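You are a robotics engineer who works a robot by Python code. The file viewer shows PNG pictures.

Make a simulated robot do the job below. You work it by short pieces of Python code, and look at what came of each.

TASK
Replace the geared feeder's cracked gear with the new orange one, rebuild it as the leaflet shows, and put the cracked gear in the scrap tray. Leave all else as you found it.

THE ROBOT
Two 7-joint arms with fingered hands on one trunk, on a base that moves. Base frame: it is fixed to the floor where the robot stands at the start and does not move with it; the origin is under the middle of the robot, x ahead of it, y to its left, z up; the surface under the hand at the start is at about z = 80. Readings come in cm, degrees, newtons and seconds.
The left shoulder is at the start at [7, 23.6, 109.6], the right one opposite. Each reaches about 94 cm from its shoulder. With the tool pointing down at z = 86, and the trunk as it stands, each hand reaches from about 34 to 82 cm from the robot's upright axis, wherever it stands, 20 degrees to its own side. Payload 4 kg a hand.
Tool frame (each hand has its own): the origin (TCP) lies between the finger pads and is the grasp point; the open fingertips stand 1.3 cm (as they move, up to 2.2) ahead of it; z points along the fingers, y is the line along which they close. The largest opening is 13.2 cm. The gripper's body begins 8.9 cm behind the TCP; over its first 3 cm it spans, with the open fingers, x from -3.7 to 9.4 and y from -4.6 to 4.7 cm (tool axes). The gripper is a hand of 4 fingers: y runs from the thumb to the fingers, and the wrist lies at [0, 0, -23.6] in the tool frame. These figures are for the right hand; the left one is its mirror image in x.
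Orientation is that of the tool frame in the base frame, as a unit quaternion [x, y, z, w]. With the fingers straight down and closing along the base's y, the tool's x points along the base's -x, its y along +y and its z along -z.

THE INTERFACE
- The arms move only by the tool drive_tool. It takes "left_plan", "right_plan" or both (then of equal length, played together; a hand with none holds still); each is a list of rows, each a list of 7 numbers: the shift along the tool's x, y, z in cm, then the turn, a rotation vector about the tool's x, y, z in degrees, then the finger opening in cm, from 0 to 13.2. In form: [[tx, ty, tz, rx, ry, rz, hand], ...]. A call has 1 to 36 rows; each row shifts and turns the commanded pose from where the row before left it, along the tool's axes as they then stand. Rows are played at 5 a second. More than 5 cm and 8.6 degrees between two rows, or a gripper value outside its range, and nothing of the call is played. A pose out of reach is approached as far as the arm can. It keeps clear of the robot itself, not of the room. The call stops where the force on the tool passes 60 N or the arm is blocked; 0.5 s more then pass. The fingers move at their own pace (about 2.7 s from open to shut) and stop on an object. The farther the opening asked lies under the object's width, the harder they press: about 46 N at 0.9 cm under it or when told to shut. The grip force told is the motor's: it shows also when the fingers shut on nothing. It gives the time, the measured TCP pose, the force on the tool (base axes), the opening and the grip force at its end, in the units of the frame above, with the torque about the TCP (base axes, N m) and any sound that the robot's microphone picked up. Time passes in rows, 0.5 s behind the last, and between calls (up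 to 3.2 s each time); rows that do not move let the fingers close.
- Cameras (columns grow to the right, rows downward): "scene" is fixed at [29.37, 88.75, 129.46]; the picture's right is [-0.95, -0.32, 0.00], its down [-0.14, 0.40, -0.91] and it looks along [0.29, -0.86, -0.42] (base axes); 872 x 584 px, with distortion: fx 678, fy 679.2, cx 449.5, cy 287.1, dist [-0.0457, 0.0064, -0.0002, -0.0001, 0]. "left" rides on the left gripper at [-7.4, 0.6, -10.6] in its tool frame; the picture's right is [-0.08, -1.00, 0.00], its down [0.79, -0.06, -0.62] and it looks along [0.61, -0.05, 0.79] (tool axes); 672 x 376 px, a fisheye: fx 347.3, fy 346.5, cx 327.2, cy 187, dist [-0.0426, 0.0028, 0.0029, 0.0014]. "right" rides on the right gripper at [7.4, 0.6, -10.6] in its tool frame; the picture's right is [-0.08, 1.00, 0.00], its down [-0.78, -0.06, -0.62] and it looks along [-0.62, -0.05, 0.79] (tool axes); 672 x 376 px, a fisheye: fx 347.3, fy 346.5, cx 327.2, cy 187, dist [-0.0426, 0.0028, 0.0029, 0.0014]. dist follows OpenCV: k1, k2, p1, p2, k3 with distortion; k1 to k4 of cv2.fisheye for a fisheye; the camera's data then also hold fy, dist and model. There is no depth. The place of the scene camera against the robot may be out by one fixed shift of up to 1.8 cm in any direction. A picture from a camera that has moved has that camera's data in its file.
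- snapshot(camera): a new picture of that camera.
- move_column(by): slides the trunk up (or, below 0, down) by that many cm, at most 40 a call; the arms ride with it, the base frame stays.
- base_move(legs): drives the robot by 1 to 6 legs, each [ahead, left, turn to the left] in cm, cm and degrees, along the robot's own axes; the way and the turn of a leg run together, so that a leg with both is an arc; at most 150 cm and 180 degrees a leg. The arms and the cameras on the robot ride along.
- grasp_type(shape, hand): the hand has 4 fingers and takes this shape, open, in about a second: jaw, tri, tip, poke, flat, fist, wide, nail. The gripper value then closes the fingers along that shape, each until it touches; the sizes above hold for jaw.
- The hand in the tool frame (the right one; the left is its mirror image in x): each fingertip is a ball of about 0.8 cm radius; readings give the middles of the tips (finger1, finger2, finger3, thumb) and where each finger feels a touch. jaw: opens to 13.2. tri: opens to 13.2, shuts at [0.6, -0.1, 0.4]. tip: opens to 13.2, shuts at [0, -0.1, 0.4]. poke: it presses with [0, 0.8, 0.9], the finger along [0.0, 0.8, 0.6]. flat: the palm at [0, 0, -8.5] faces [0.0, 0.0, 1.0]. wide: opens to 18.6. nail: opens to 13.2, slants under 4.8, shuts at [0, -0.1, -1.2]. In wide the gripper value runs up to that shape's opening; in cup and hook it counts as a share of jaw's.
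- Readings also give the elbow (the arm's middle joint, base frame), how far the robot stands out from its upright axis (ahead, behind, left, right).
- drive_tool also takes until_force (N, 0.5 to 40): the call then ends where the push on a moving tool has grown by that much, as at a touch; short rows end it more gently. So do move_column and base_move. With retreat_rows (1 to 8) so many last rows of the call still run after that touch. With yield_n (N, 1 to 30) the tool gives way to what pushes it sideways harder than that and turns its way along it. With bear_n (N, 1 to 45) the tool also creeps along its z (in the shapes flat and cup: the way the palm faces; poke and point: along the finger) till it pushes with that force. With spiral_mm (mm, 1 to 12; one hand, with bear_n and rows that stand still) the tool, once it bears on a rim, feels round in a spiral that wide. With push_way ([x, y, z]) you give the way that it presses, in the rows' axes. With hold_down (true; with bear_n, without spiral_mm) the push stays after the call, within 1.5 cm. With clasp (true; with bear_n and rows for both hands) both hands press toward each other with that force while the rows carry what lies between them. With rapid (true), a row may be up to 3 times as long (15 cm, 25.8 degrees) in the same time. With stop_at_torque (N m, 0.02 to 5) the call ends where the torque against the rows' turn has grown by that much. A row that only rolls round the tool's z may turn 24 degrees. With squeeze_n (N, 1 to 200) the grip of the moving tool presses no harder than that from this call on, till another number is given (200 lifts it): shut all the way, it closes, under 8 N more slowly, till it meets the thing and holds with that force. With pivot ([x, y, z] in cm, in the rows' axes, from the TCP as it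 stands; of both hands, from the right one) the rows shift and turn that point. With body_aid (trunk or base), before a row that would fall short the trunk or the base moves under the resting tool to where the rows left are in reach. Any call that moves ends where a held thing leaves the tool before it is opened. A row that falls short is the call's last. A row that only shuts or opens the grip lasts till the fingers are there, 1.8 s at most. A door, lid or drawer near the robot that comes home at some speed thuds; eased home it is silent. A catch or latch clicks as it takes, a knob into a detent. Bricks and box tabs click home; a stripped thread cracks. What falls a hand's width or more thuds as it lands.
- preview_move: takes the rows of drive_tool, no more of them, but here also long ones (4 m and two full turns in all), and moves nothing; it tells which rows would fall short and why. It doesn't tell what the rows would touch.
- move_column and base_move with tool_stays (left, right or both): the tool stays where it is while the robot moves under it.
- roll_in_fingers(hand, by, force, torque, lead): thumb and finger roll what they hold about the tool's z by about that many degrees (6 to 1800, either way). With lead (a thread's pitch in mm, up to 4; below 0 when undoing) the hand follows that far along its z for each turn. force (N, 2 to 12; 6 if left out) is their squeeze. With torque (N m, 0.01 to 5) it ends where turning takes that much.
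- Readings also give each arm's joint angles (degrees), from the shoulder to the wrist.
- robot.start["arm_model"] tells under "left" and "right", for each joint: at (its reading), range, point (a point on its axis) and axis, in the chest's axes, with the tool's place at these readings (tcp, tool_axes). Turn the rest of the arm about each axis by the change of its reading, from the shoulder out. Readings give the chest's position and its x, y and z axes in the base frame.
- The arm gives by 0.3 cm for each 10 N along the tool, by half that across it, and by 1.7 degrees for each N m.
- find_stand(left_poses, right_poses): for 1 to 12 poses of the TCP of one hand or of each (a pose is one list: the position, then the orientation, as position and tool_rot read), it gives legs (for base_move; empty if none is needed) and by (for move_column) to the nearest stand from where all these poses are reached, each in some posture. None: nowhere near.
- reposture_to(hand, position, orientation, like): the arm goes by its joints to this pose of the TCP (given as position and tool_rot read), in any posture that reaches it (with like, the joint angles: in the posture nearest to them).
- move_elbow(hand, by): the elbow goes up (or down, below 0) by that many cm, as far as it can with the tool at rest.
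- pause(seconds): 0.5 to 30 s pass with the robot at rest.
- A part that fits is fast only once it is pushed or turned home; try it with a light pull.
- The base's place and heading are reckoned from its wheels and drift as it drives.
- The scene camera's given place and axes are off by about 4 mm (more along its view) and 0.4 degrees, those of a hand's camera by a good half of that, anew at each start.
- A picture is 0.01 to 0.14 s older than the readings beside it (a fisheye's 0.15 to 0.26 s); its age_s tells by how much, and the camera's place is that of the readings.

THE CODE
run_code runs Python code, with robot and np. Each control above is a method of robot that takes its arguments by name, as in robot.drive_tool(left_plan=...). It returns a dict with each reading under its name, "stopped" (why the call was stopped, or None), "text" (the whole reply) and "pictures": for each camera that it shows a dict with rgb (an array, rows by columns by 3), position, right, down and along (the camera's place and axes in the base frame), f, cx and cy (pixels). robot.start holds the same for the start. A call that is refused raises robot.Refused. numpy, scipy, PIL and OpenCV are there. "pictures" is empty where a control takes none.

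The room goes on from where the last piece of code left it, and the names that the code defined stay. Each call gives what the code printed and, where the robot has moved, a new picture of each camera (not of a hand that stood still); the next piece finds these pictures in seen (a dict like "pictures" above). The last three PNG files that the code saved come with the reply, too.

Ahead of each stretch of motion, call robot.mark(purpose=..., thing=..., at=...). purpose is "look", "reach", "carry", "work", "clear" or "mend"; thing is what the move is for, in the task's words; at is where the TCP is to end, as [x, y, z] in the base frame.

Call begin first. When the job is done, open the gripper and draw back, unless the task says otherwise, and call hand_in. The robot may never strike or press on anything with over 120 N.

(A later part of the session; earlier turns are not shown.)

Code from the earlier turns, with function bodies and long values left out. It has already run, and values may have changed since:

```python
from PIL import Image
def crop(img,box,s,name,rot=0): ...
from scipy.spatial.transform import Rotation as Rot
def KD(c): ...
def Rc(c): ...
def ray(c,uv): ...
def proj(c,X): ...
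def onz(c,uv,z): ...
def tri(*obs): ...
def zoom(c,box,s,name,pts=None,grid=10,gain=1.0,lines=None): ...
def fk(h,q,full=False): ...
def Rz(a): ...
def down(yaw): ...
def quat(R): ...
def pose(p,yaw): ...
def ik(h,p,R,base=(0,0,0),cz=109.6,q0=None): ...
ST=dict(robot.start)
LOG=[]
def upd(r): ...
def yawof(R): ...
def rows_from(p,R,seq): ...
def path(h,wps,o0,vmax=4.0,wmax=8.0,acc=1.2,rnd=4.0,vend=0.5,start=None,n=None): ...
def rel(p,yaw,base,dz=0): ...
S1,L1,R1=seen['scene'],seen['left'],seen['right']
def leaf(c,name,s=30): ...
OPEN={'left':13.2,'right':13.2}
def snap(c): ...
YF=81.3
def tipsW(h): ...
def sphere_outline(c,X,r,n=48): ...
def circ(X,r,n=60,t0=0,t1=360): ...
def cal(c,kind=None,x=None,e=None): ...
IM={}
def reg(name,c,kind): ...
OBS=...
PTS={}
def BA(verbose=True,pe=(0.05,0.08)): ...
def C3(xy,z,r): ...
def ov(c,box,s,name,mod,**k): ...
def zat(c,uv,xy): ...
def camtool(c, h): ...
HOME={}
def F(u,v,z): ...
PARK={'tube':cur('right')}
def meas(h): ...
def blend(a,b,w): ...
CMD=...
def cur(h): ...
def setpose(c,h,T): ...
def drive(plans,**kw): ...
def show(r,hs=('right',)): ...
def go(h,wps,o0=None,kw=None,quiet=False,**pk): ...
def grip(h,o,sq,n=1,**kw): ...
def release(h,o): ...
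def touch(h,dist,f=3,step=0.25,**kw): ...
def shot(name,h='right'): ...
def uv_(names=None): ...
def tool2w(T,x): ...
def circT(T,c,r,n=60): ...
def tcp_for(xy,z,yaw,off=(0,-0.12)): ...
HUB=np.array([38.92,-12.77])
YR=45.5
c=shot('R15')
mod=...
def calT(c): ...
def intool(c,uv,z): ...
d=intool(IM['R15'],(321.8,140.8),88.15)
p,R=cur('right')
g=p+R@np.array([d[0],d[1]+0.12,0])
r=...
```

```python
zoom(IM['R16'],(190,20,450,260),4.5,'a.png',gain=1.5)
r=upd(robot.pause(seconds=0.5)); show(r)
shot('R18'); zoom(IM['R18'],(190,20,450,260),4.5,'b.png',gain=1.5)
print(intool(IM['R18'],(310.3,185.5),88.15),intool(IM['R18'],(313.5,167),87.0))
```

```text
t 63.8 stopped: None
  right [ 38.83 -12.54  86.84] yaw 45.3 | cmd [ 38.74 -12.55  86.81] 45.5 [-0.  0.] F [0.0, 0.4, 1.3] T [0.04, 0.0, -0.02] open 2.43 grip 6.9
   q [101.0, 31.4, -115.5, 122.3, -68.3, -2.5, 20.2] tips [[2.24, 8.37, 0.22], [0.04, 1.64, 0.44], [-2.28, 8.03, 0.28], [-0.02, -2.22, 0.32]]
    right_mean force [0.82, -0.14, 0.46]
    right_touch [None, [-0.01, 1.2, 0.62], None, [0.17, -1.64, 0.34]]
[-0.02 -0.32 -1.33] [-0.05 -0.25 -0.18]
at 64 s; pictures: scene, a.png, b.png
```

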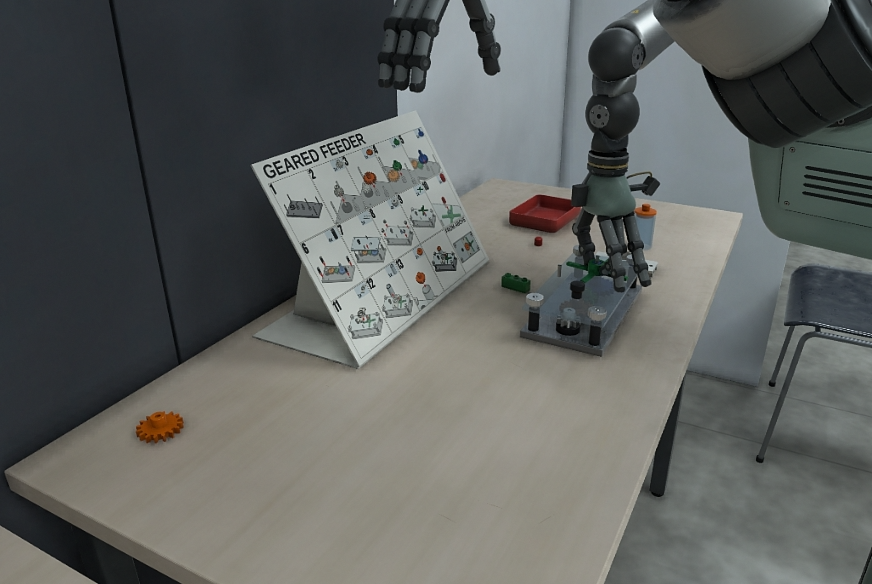

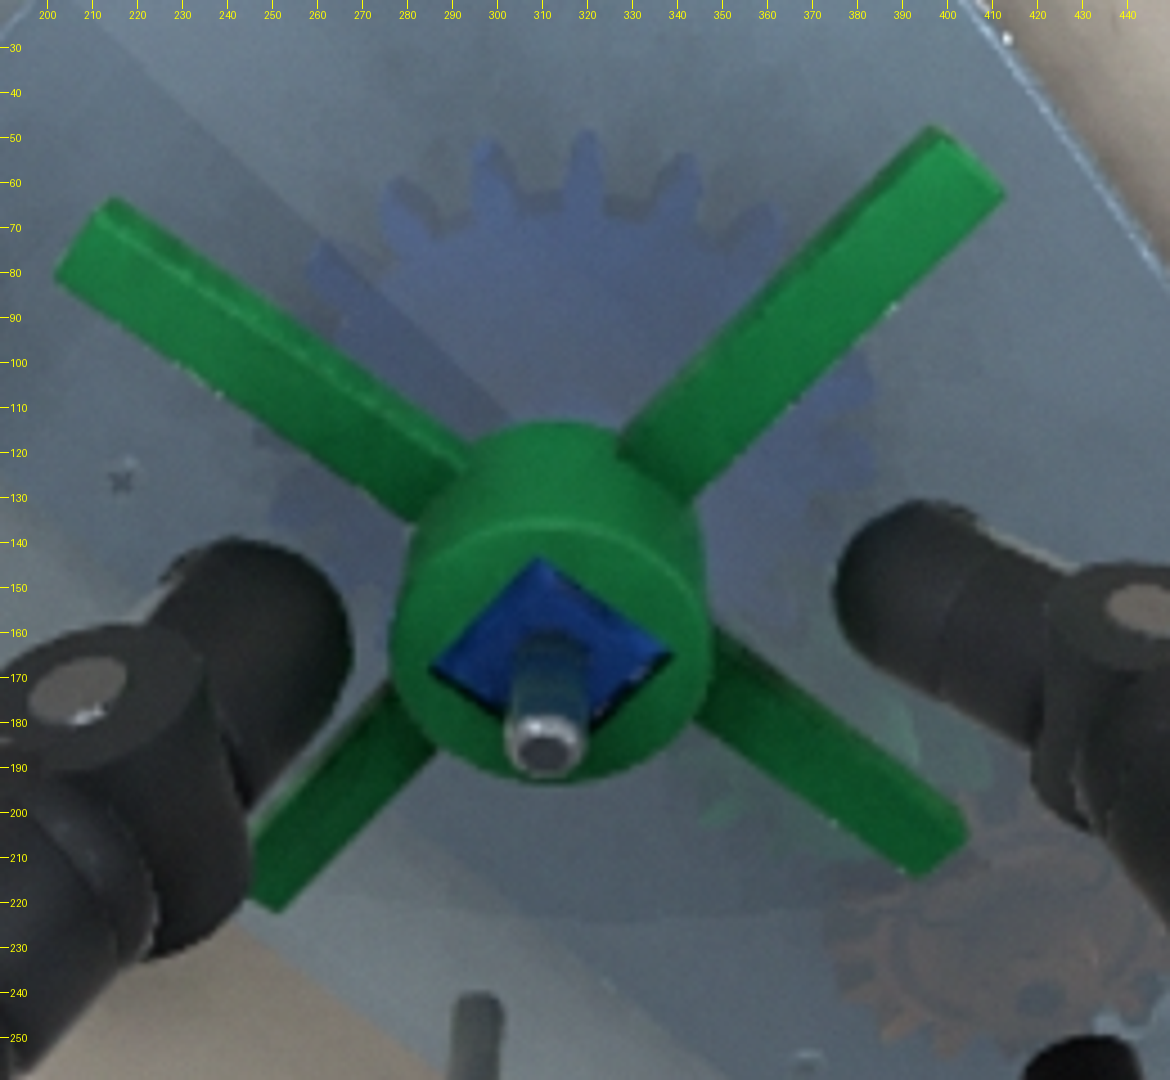

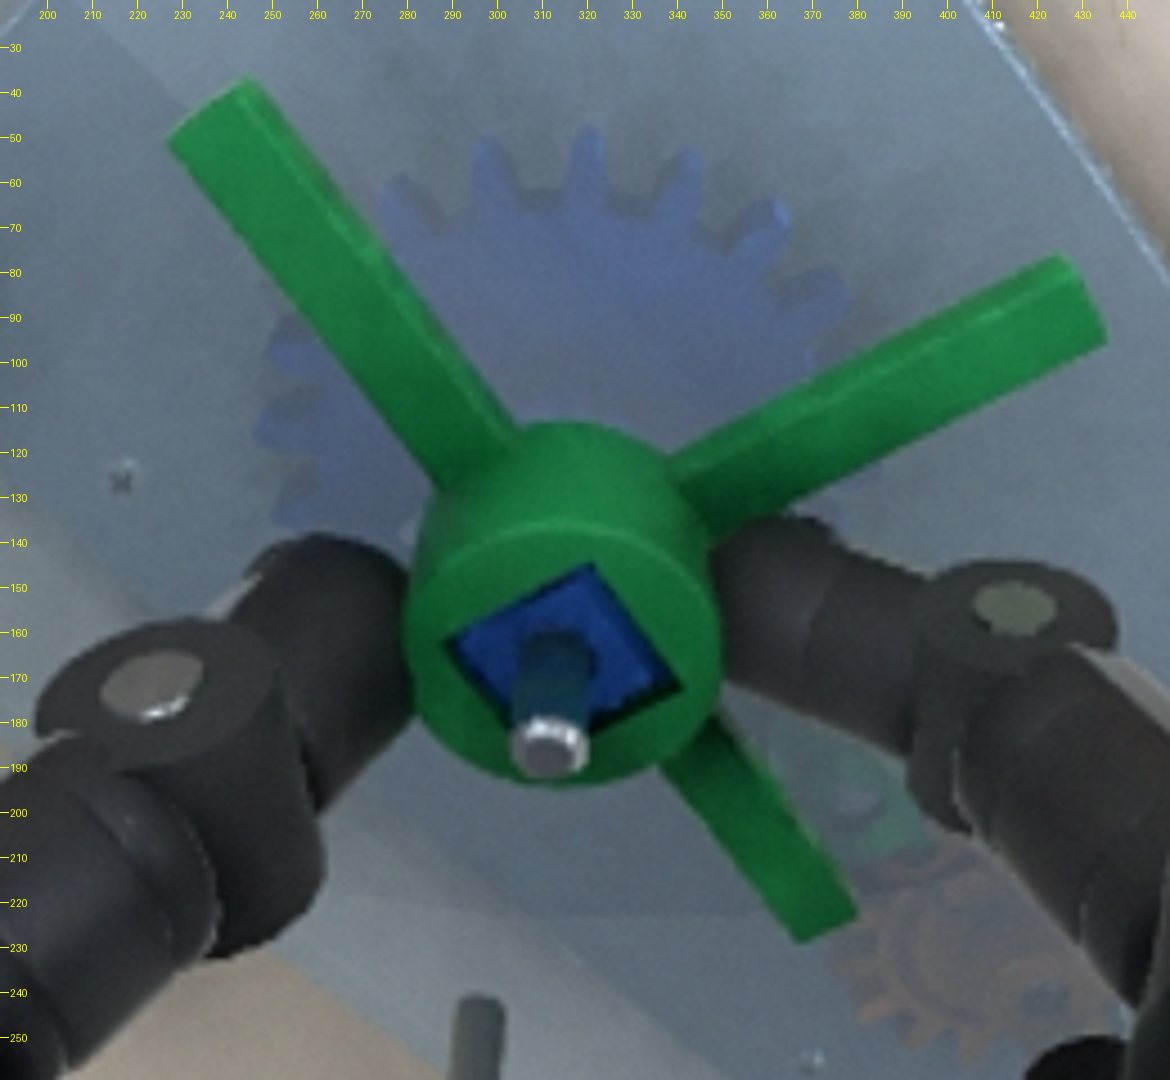

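```python
HOME['rotor']=cur('right')
robot.mark(purpose='work',thing='green rotor',at=[38.74,-12.55,90.5])
r=drive({'right':[[0,0,-0.2,0,0,0,0]]*4+[[0,0,-0.4,0,0,0,0]]*7},until_force=6); show(r)
shot('R19')
zoom(IM['R19'],(190,20,450,260),4.5,'a.png',gain=1.5)
zoom(snap('scene'),(540,200,670,310),9,'b.png')
```

```text
t 66.4 stopped: None
  right [ 38.8  -12.6   90.38] yaw 45.3 | cmd [ 38.75 -12.56  90.41] 45.4 [-0.  0.] F [0.7, -0.6, 0.5] T [0.02, 0.0, 0.0] open 2.41 grip 6.3
   q [105.1, 32.1, -113.6, 124.4, -70.2, 1.9, 21.9] tips [[2.24, 8.37, 0.22], [0.03, 1.61, 0.46], [-2.29, 7.84, 0.27], [-0.02, -2.22, 0.32]]
    right_touch [None, [-0.07, 1.13, 0.56], None, [0.11, -1.55, 0.36]]
at 66 s; pictures: scene, right, a.png, b.png
```

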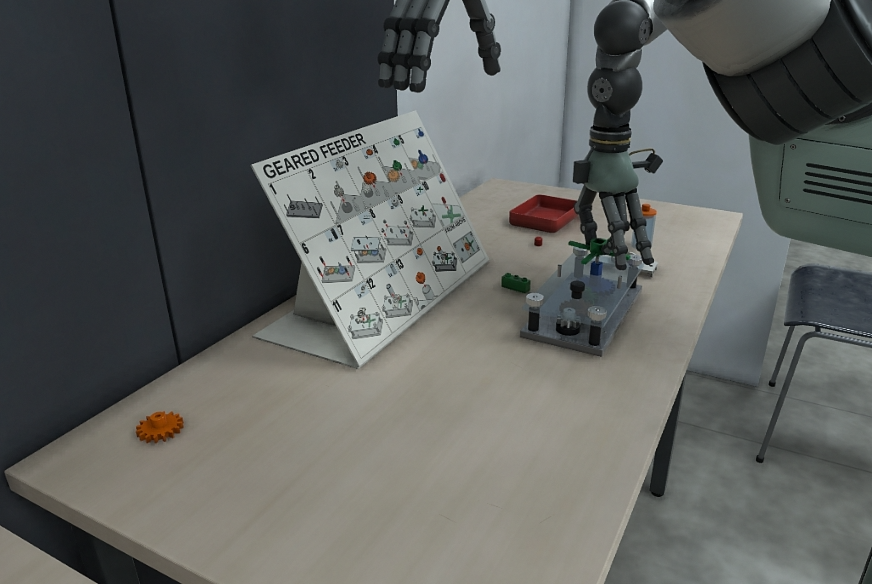

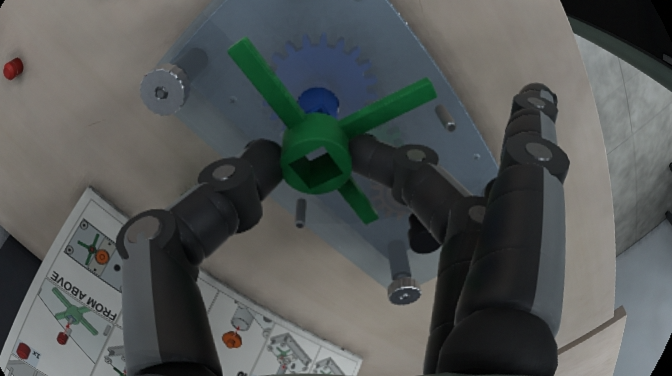

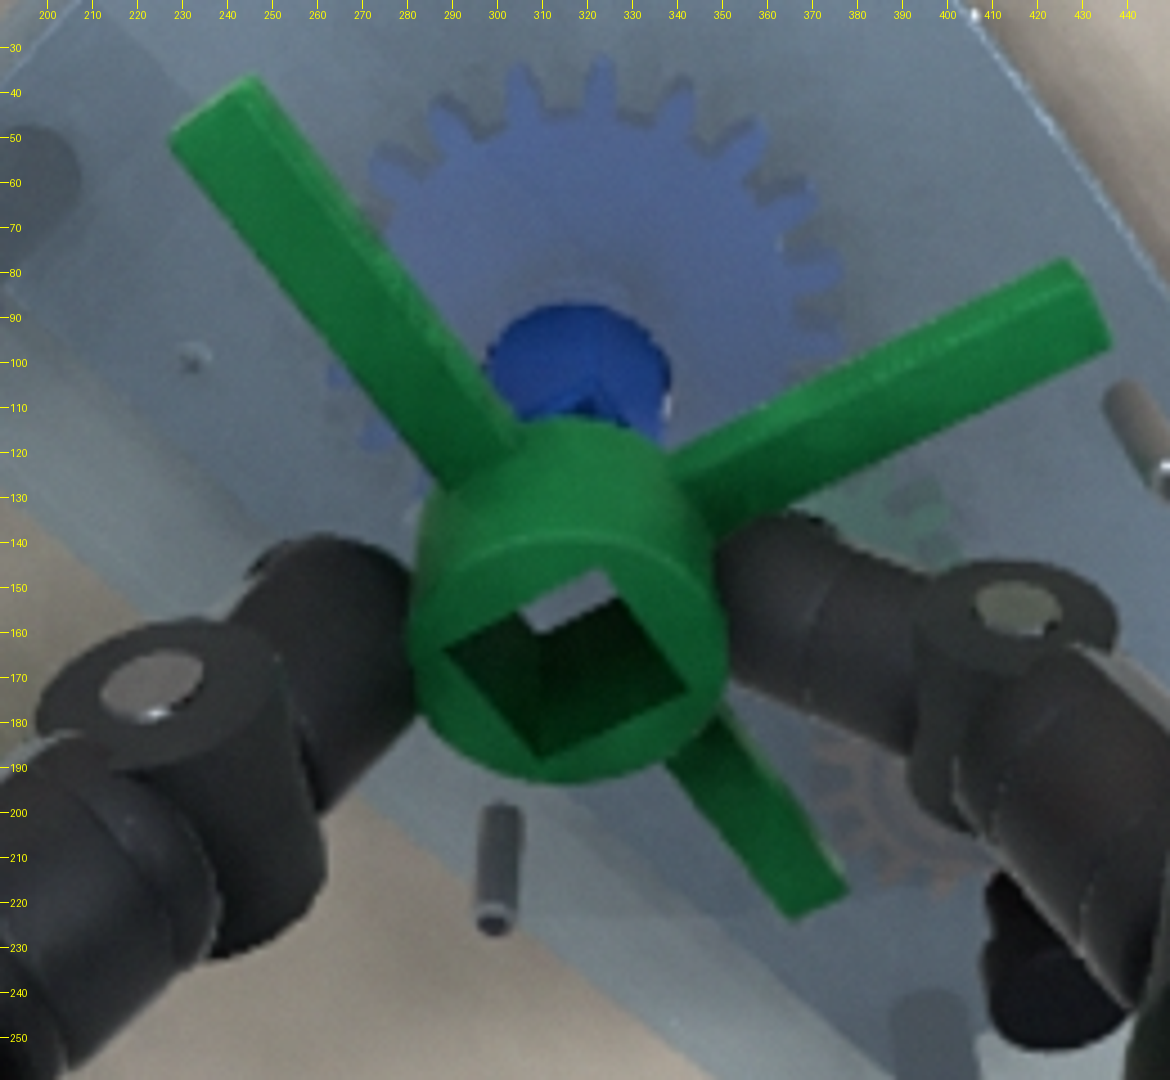

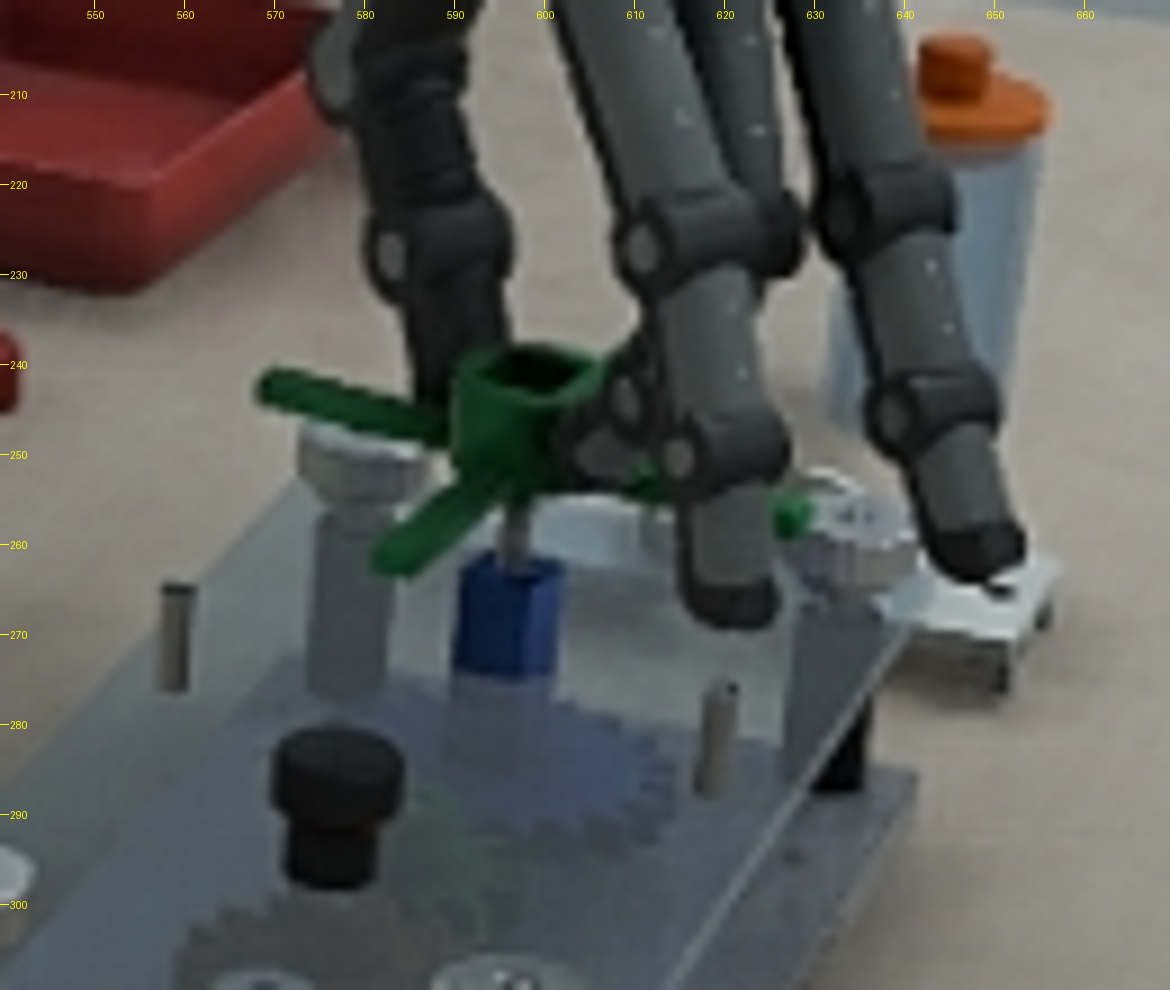

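```python
s=F(-7,14.5,0); p,_=cur('right')
robot.mark(purpose='carry',thing='green rotor',at=list(s+[0,0,81.5]))
r=go('right',[((p[0],p[1],92.0),down(YR),0),(F(-6,13,91),down(22),0),(s+[0,0,82.4],down(20),0)],rnd=3.5,vmax=3.0)
if r['stopped'] is None: r=touch('right',1.4,2.0,0.2)
shot('R20')
S14=snap('scene')
zoom(IM['R20'],(190,20,450,260),4.5,'a.png',gain=1.5)
def szoom(name='b.png',h='right',w=50,s=11,gain=1.2,at=None):
    S=snap('scene'); u0,v0=proj(cal(S,'scene'),cur(h)[0] if at is None else at).astype(int)
    zoom(S,(u0-w,v0-int(w*.9),u0+w,v0+int(w*.7)),s,name,gain=gain); return S
szoom();
```

```text
t 69.5 stopped: None
  right [55.01 -3.47 82.36] yaw 20.4 | cmd [54.99 -3.56 82.39] 20.1 [-0.04 -0.01] F [0.4, 0.3, -0.4] T [0.0, 0.0, 0.02] open 2.3 grip 7.1
   q [94.2, 2.6, -116.7, 80.9, -64.3, 8.2, 36.1] tips [[2.24, 8.37, 0.22], [-0.02, 1.64, 0.52], [-2.31, 7.8, 0.4], [-0.02, -2.22, 0.32]]
    right_touch [None, [-0.04, 1.18, 0.65], None, [0.12, -1.47, 0.46]]
t 71.3 stopped: stopped in row 6 (right hand): the force on the tool changed by as much as was asked; the commanded pose now lies on the row's line, as far along as the tool got
  right [55.12 -3.51 81.69] yaw 20.4 | cmd [55.02 -3.55 81.69] 20.1 [-0.05  0.01] F [-0.5, 0.6, 1.0] T [0.05, -0.03, -0.01] open 2.29 grip 7.6
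   q [93.4, 2.4, -117.1, 80.0, -63.8, 7.9, 35.6] tips [[2.24, 8.37, 0.22], [0.01, 1.55, 0.51], [-2.31, 7.8, 0.4], [-0.02, -2.22, 0.32]]
    right_touch [None, [-0.01, 1.2, 0.74], None, [0.09, -1.48, 0.45]]
at 71 s; pictures: scene, right, a.png, b.png
```

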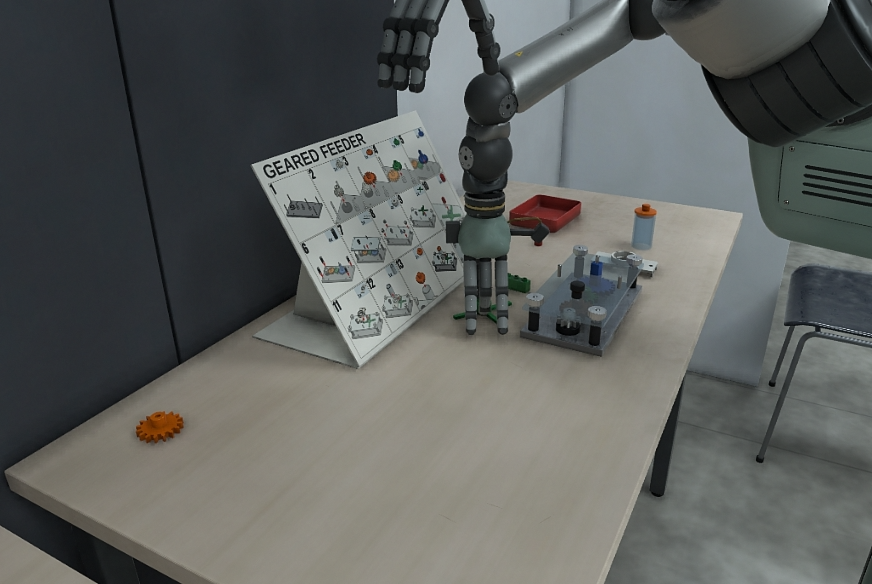

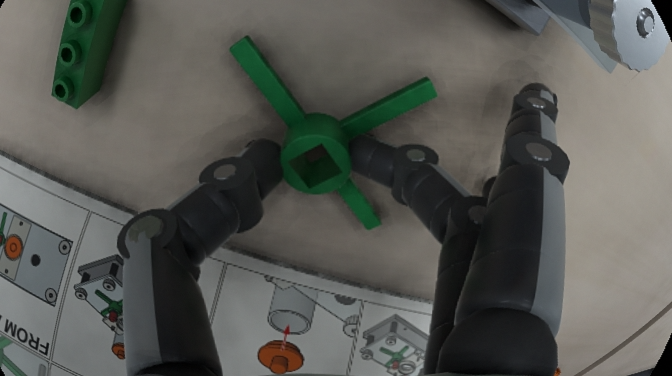

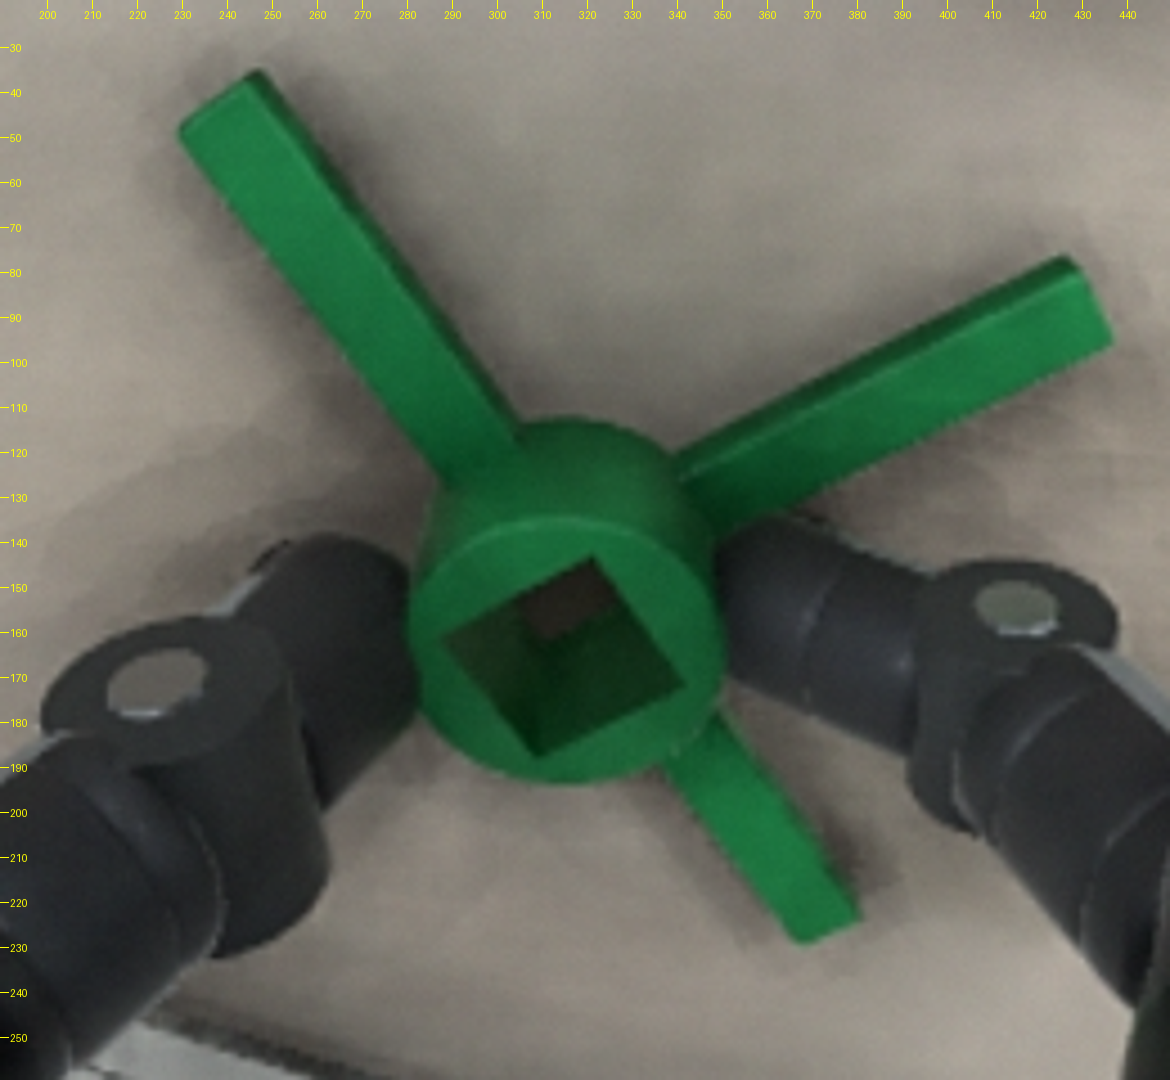

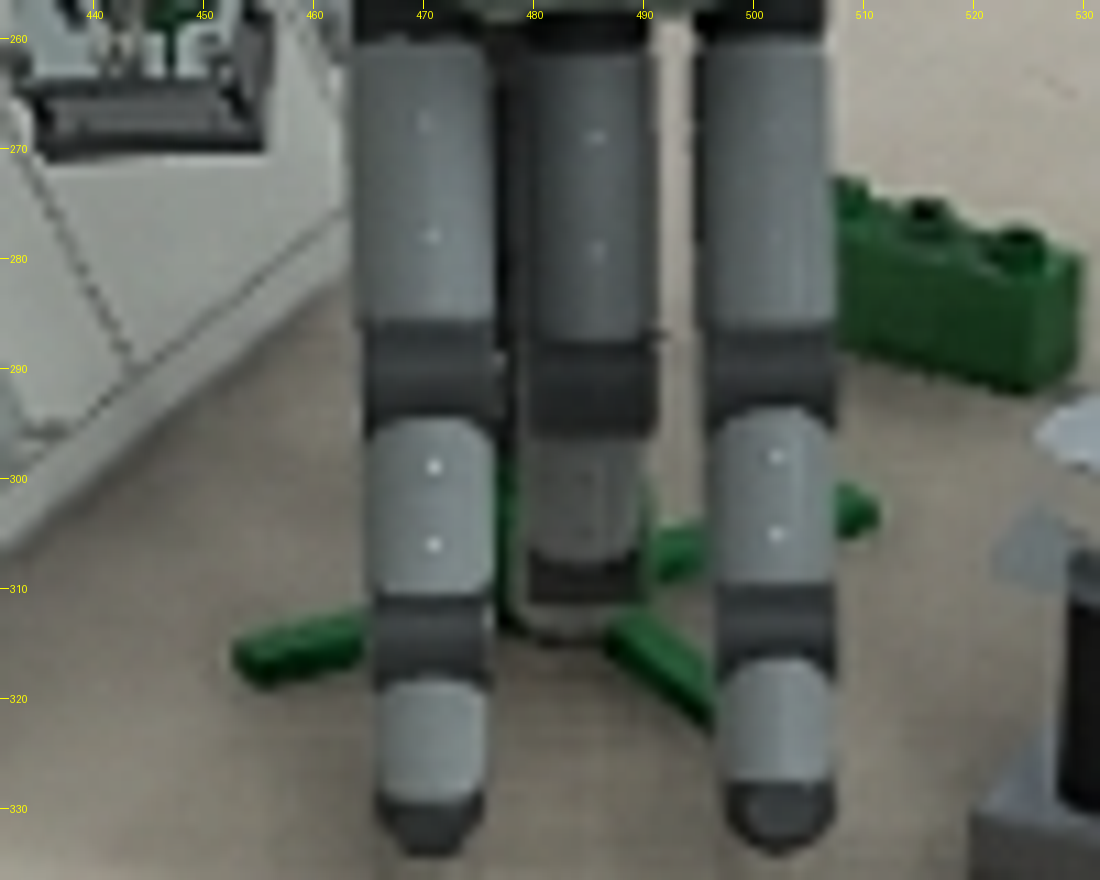

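```python
PARK['rotor']=cur('right')
robot.mark(purpose='clear',thing='green rotor',at=list(PARK['rotor'][0]))
release('right',3.8); shot('RR')
p,_=cur('right'); YA=15; g=tcp_for(PTS['A'],86.7,YA)
robot.mark(purpose='reach',thing='thumb nut (far left)',at=list(g))
r=go('right',[((p[0],p[1],90.5),down(20),3.8),(g+[0,0,3.8],down(YA),3.8),(g+[0,0,2.0],down(YA),3.8)],rnd=3.5,vmax=3)
c=shot('R21')
mod=[C3(PTS[k],86.55,1.2) for k in 'ABCD']
ov(c,(230,50,410,220),6,'a.png',mod,gain=1.3)
zoom(IM['RR'],(190,20,450,260),4,'b.png',gain=1.5)
```

```text
t 72.8 stopped: None
  right [55.01 -3.5  81.63] yaw 20.4 | cmd [55.02 -3.55 81.69] 20.1 [-0.05  0.01] F [-0.2, -0.9, -0.2] T [-0.03, 0.02, -0.01] open 3.91 grip 0.0
   q [93.4, 2.4, -117.1, 80.2, -63.9, 7.8, 35.7] tips [[2.28, 10.22, -1.25], [-0.02, 2.69, 0.58], [-2.23, 10.03, -0.98], [-0.03, -2.88, 0.46]]
    right_mean force [-0.07, 0.1, -0.08]
t 75.0 stopped: None
  right [45.81  1.84 88.62] yaw 14.8 | cmd [45.73  1.7  88.69] 15.0 [-0.    0.04] F [-0.1, 0.1, 0.4] T [0.01, 0.0, 0.01] open 3.91 grip 0.1
   q [100.8, 5.8, -110.2, 106.0, -68.6, 5.1, 61.7] tips [[2.28, 10.34, -1.19], [-0.02, 2.69, 0.58], [-2.29, 10.25, -1.2], [-0.03, -2.88, 0.46]]
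at 75 s; pictures: scene, right, a.png, b.png
```

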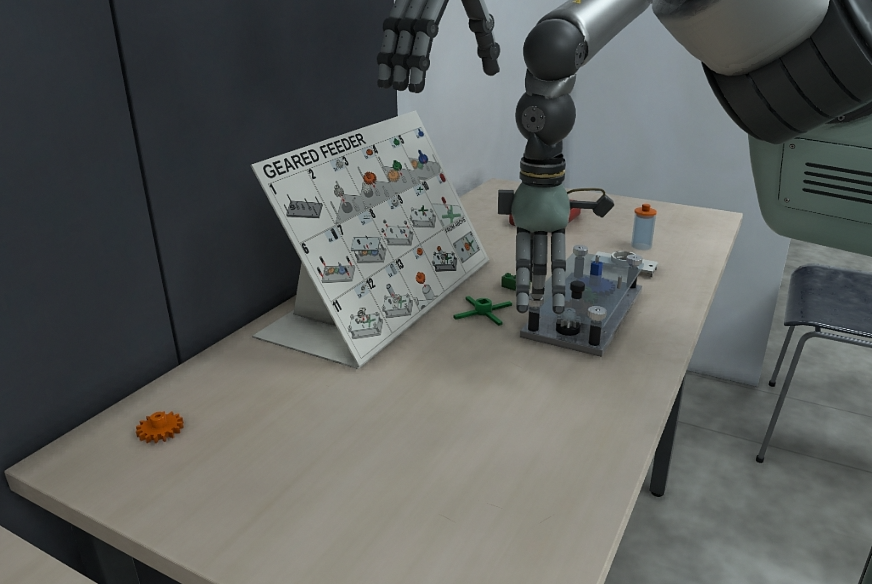

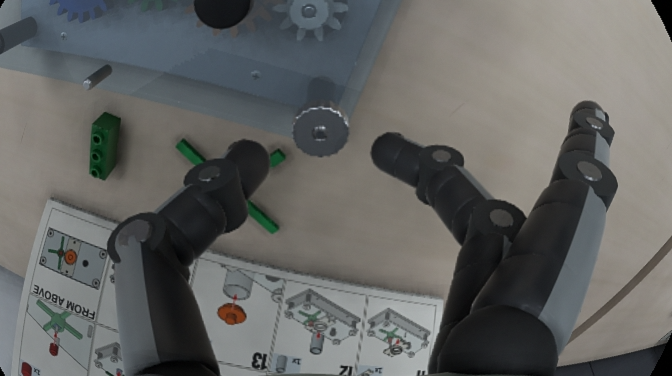

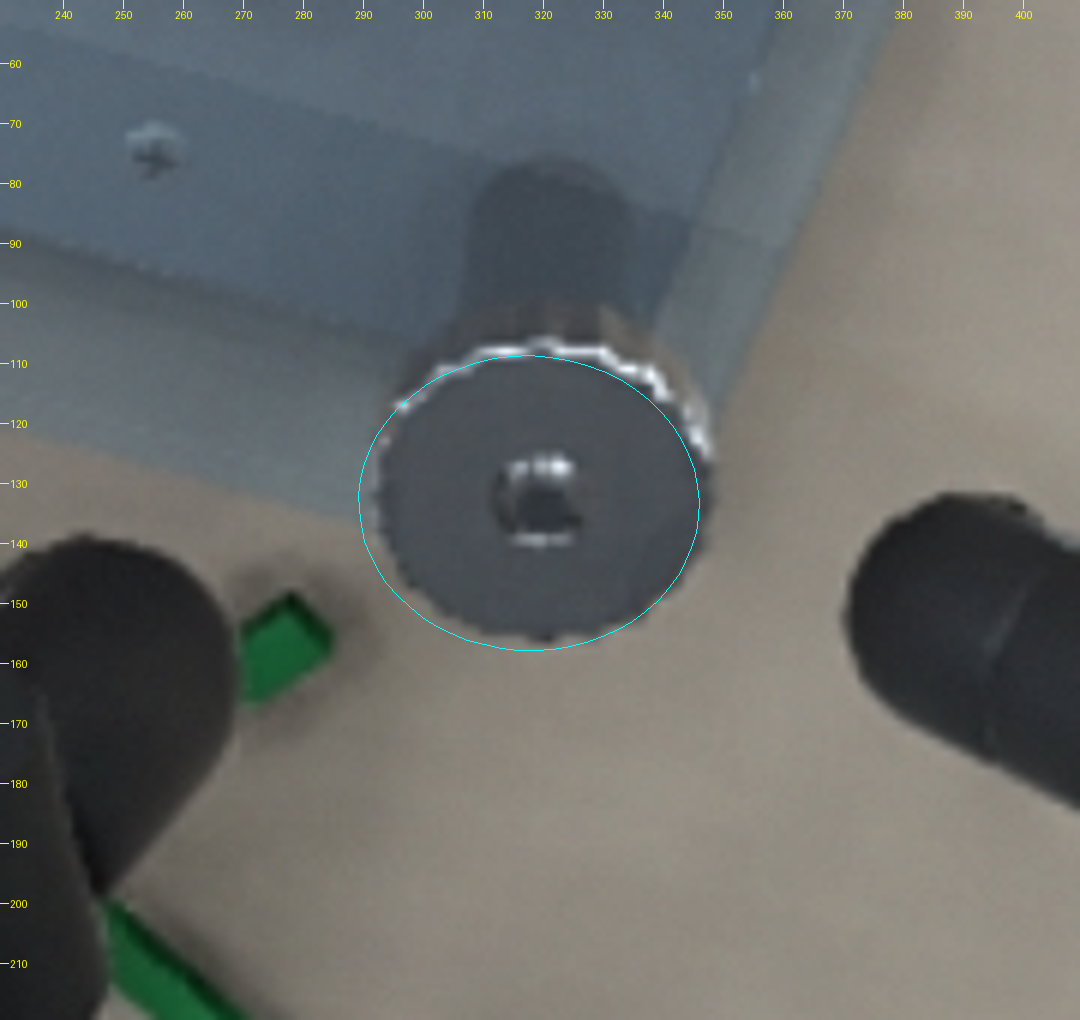

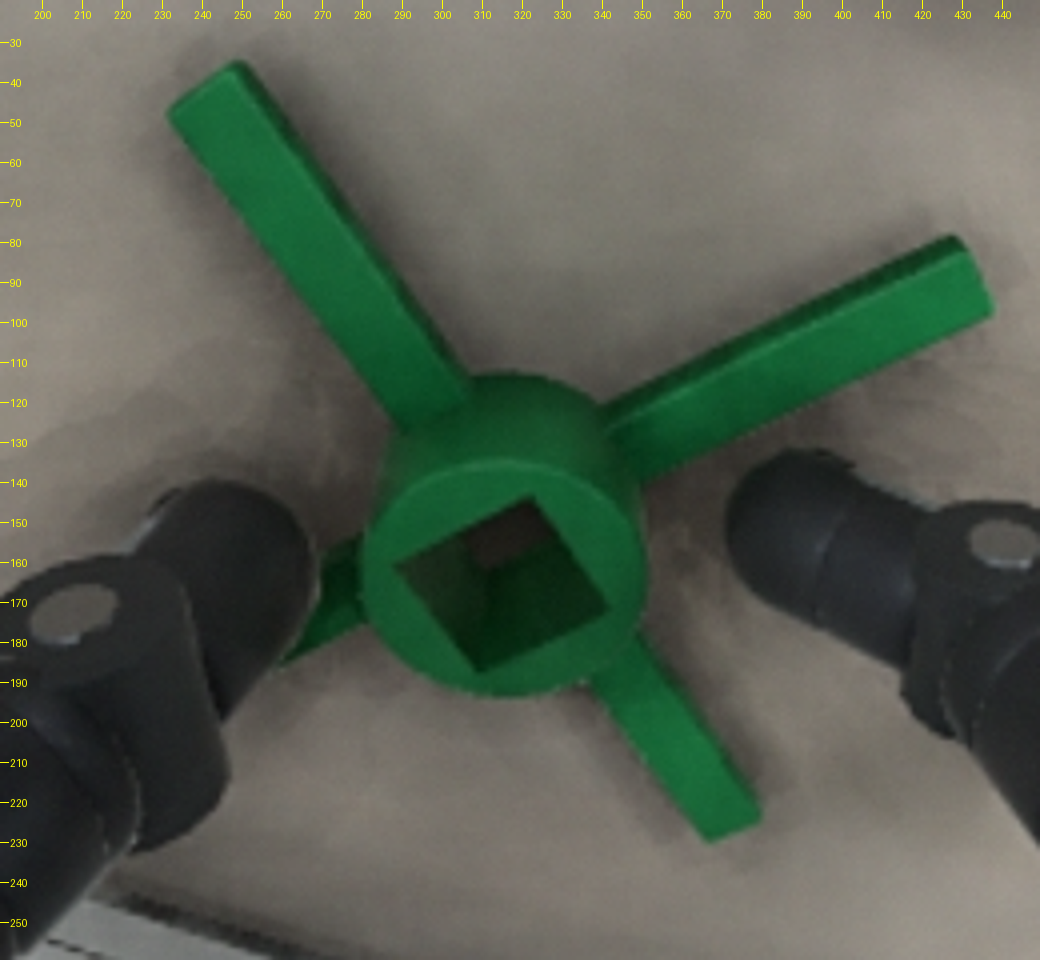

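```python
OBS['A']['R21']=(320.2,131.7); OBS['scrA']['R21']=(255.3,75)
d=intool(IM['R21'],(320.2,131.7),86.55); print(d)
p,R=cur('right'); g=p+R@(0.5*np.array([d[0],d[1]+0.12,0])); g[2]=86.7
robot.mark(purpose='reach',thing='thumb nut (far left)',at=list(g))
r=go('right',[(g,down(YA),3.2)],kw=dict(until_force=3))
shot('R22'); zoom(IM['R22'],(240,90,400,220),6,'a.png',gain=1.4)
def roll(h,**kw):
    p0=meas(h)[0]; r=upd(robot.roll_in_fingers(hand=h,**kw))
    m=meas(h); p,R=cur(h); z=R[:,2]
    if np.degrees(Rot.from_matrix(m[1]@R.T).magnitude())>1.2: R=m[1]
    p2=p+z*((m[0]-p)@z)
    if np.linalg.norm(p2-m[0])>0.35: p2=m[0]
    CMD[h]=(p2,R); OPEN[h]=max(0,ST[h+'_opening']); show(r,(h,)); return r
if r['stopped'] is None:
    robot.mark(purpose='work',thing='thumb nut (far left)',at=list(g))
    r=roll('right',by=-360,lead=-1.0,force=8)
    shot('R23'); zoom(IM['R23'],(240,90,400,220),6,'c.png',gain=1.4); szoom(w=35,s=14);
```

```text
[ 0.15 -0.03  2.12]
t 76.3 stopped: None
  right [45.64  1.66 86.61] yaw 14.8 | cmd [45.64  1.72 86.69] 15.0 [-0.    0.04] F [-0.3, -0.7, 0.1] T [-0.02, 0.01, -0.01] open 3.32 grip 0.1
   q [98.7, 5.3, -111.6, 105.0, -67.5, 3.1, 61.0] tips [[2.19, 10.21, -1.18], [0.01, 2.38, 0.45], [-2.29, 10.25, -1.2], [-0.09, -2.44, 0.29]]
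t 121.9 stopped: the grip shut on nothing
  right [45.75  1.62 87.86] yaw -14.0 | cmd [45.64  1.72 87.86] -14.0 [ 2.27 -0.28] F [0.7, 0.6, 1.8] T [0.03, -0.01, -0.02] open 0.43 grip 8.2
   q [90.6, 8.6, -99.6, 105.9, -80.3, -4.6, 88.3] tips [[2.31, 8.68, 0.03], [0.01, 1.36, 0.58], [-2.31, 7.79, 0.45], [0.0, -0.99, 0.34]]
    right_mean force [0.13, 0.36, 1.08]
    right_touch [None, [0.06, 1.32, 1.5], None, [-0.07, -1.24, 1.48]]
    fingers rolled -203.0
    strokes 5
at 122 s; pictures: scene, right, a.png, c.png, b.png
```

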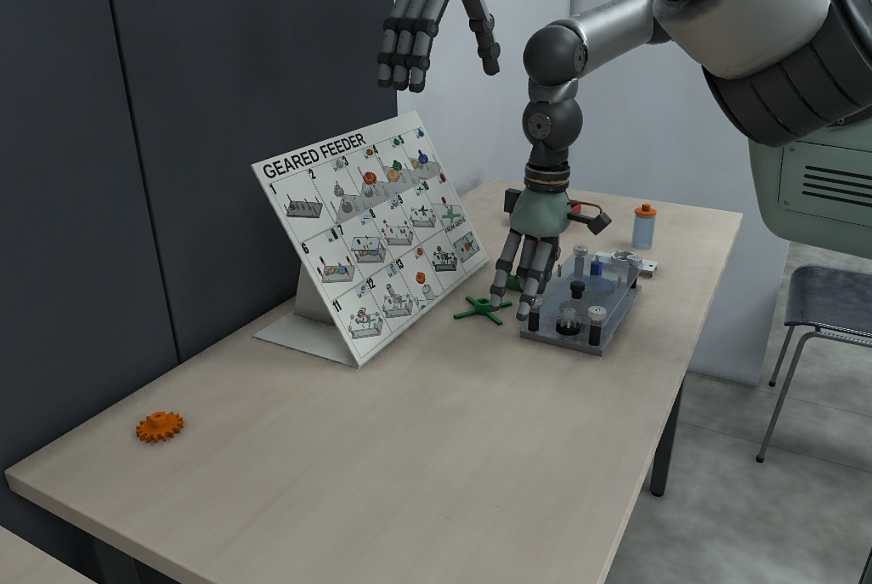

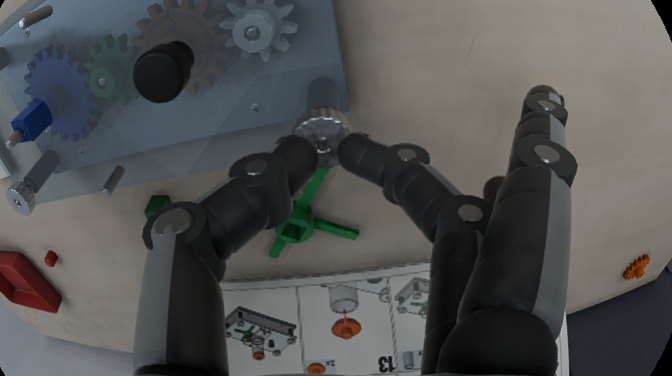

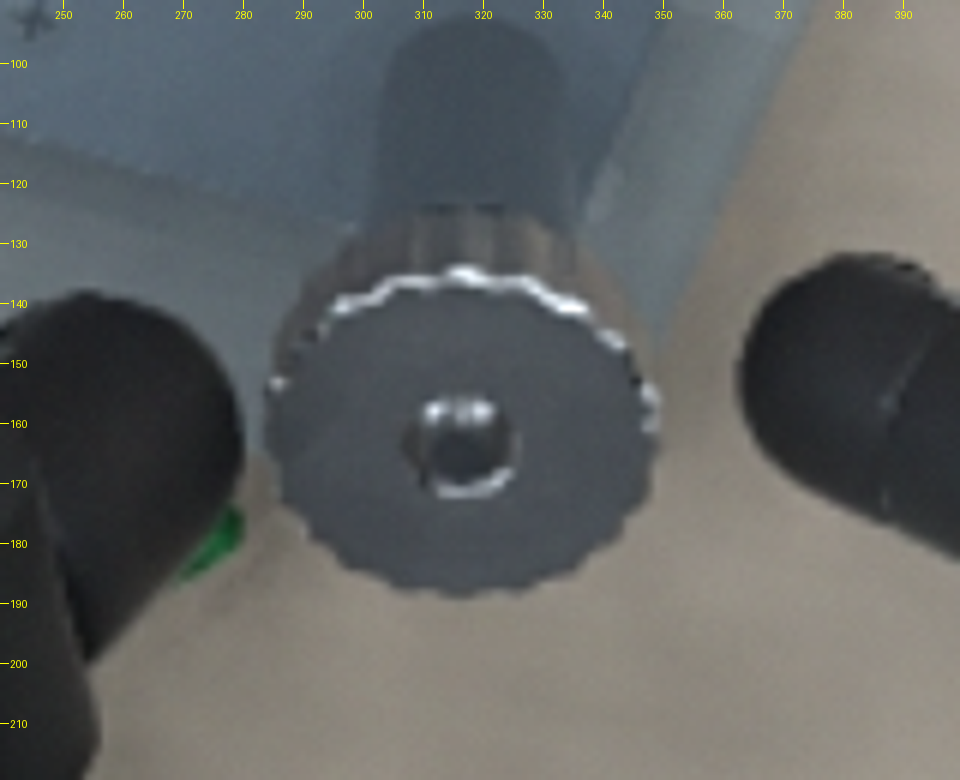

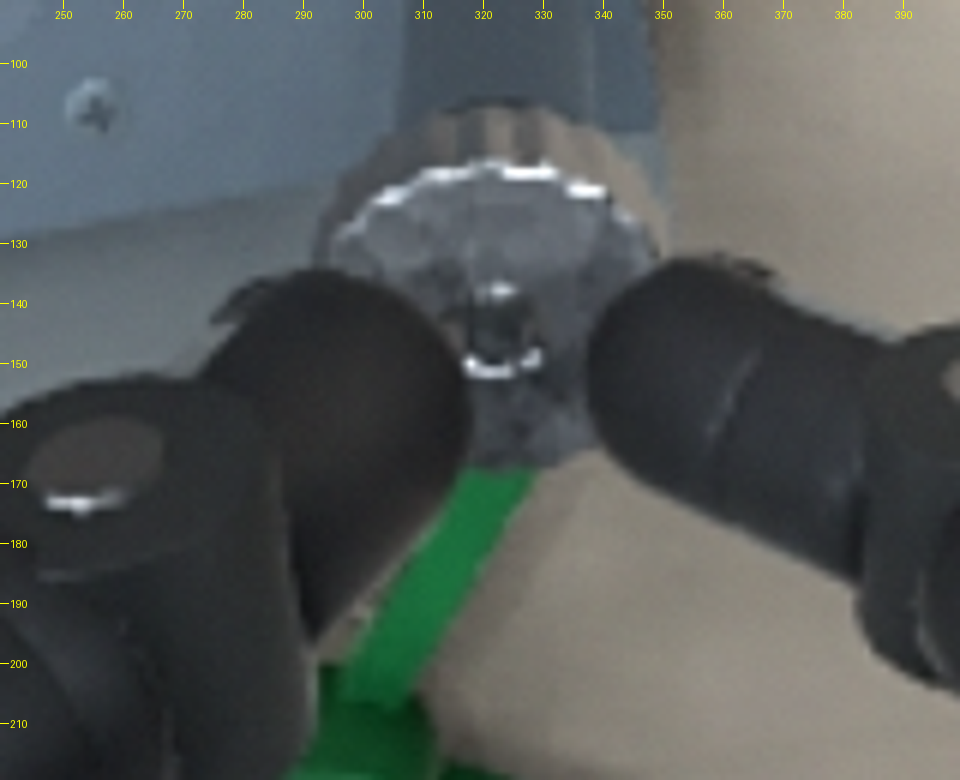

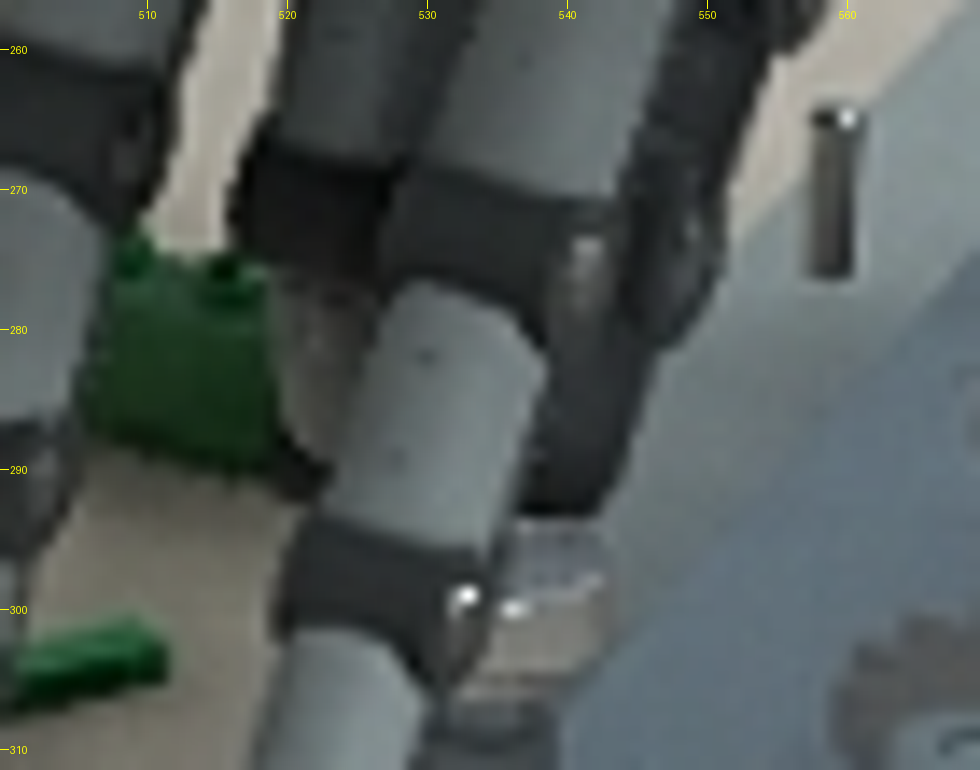

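```python
print('\n'.join(l for l in LOG[-1]['text'].split('\n') if not l.startswith('left')))
S23=snap('scene')
a=np.hstack([S1['rgb'][288:318,520:550],S23['rgb'][288:318,520:550]])
Image.fromarray(a).resize((1200,600),Image.BICUBIC).save('a.png')
zoom(IM['R23'],(0,0,380,225),3.5,'b.png',gain=1.5)
```

```text
t: 121.9
right_position: [45.75, 1.62, 87.86]
right_tool_rot: [0.122, 0.992, 0.0, 0.02]
right_contact_force: [0.7, 0.6, 1.8]
right_mean force: [0.13, 0.36, 1.08]
right_ft_torque: [0.03, -0.01, -0.02]
right_opening: 0.43
right_finger_force: 8.2
right_shape: tip
right_fingertips: [[2.31, 8.68, 0.03], [0.01, 1.36, 0.58], [-2.31, 7.79, 0.45], [0.0, -0.99, 0.34]]
right_touch: [-, [0.06, 1.32, 1.5], -, [-0.07, -1.24, 1.48]]
right_joint angles: [90.6, 8.6, -99.6, 105.9, -80.3, -4.6, 88.3]
right_elbow: [34.53, -24.32, 124.36]
trunk travel left (down, up): [-72.3, 21.7]
robot x, y, heading: [5.99, 15.81, -22.7]
stands out: [55.2, 28.8, 48.3, 31.9]
chest position: [6.33, 15.56, 124.29]
chest axes: [[0.922, -0.3873, -0.0034], [0.3873, 0.922, -0.0009], [0.0034, -0.0005, 1.0]]
fingers rolled: -203.0
strokes: 5
stopped: the grip shut on nothing
at 122 s; pictures: a.png, b.png
```

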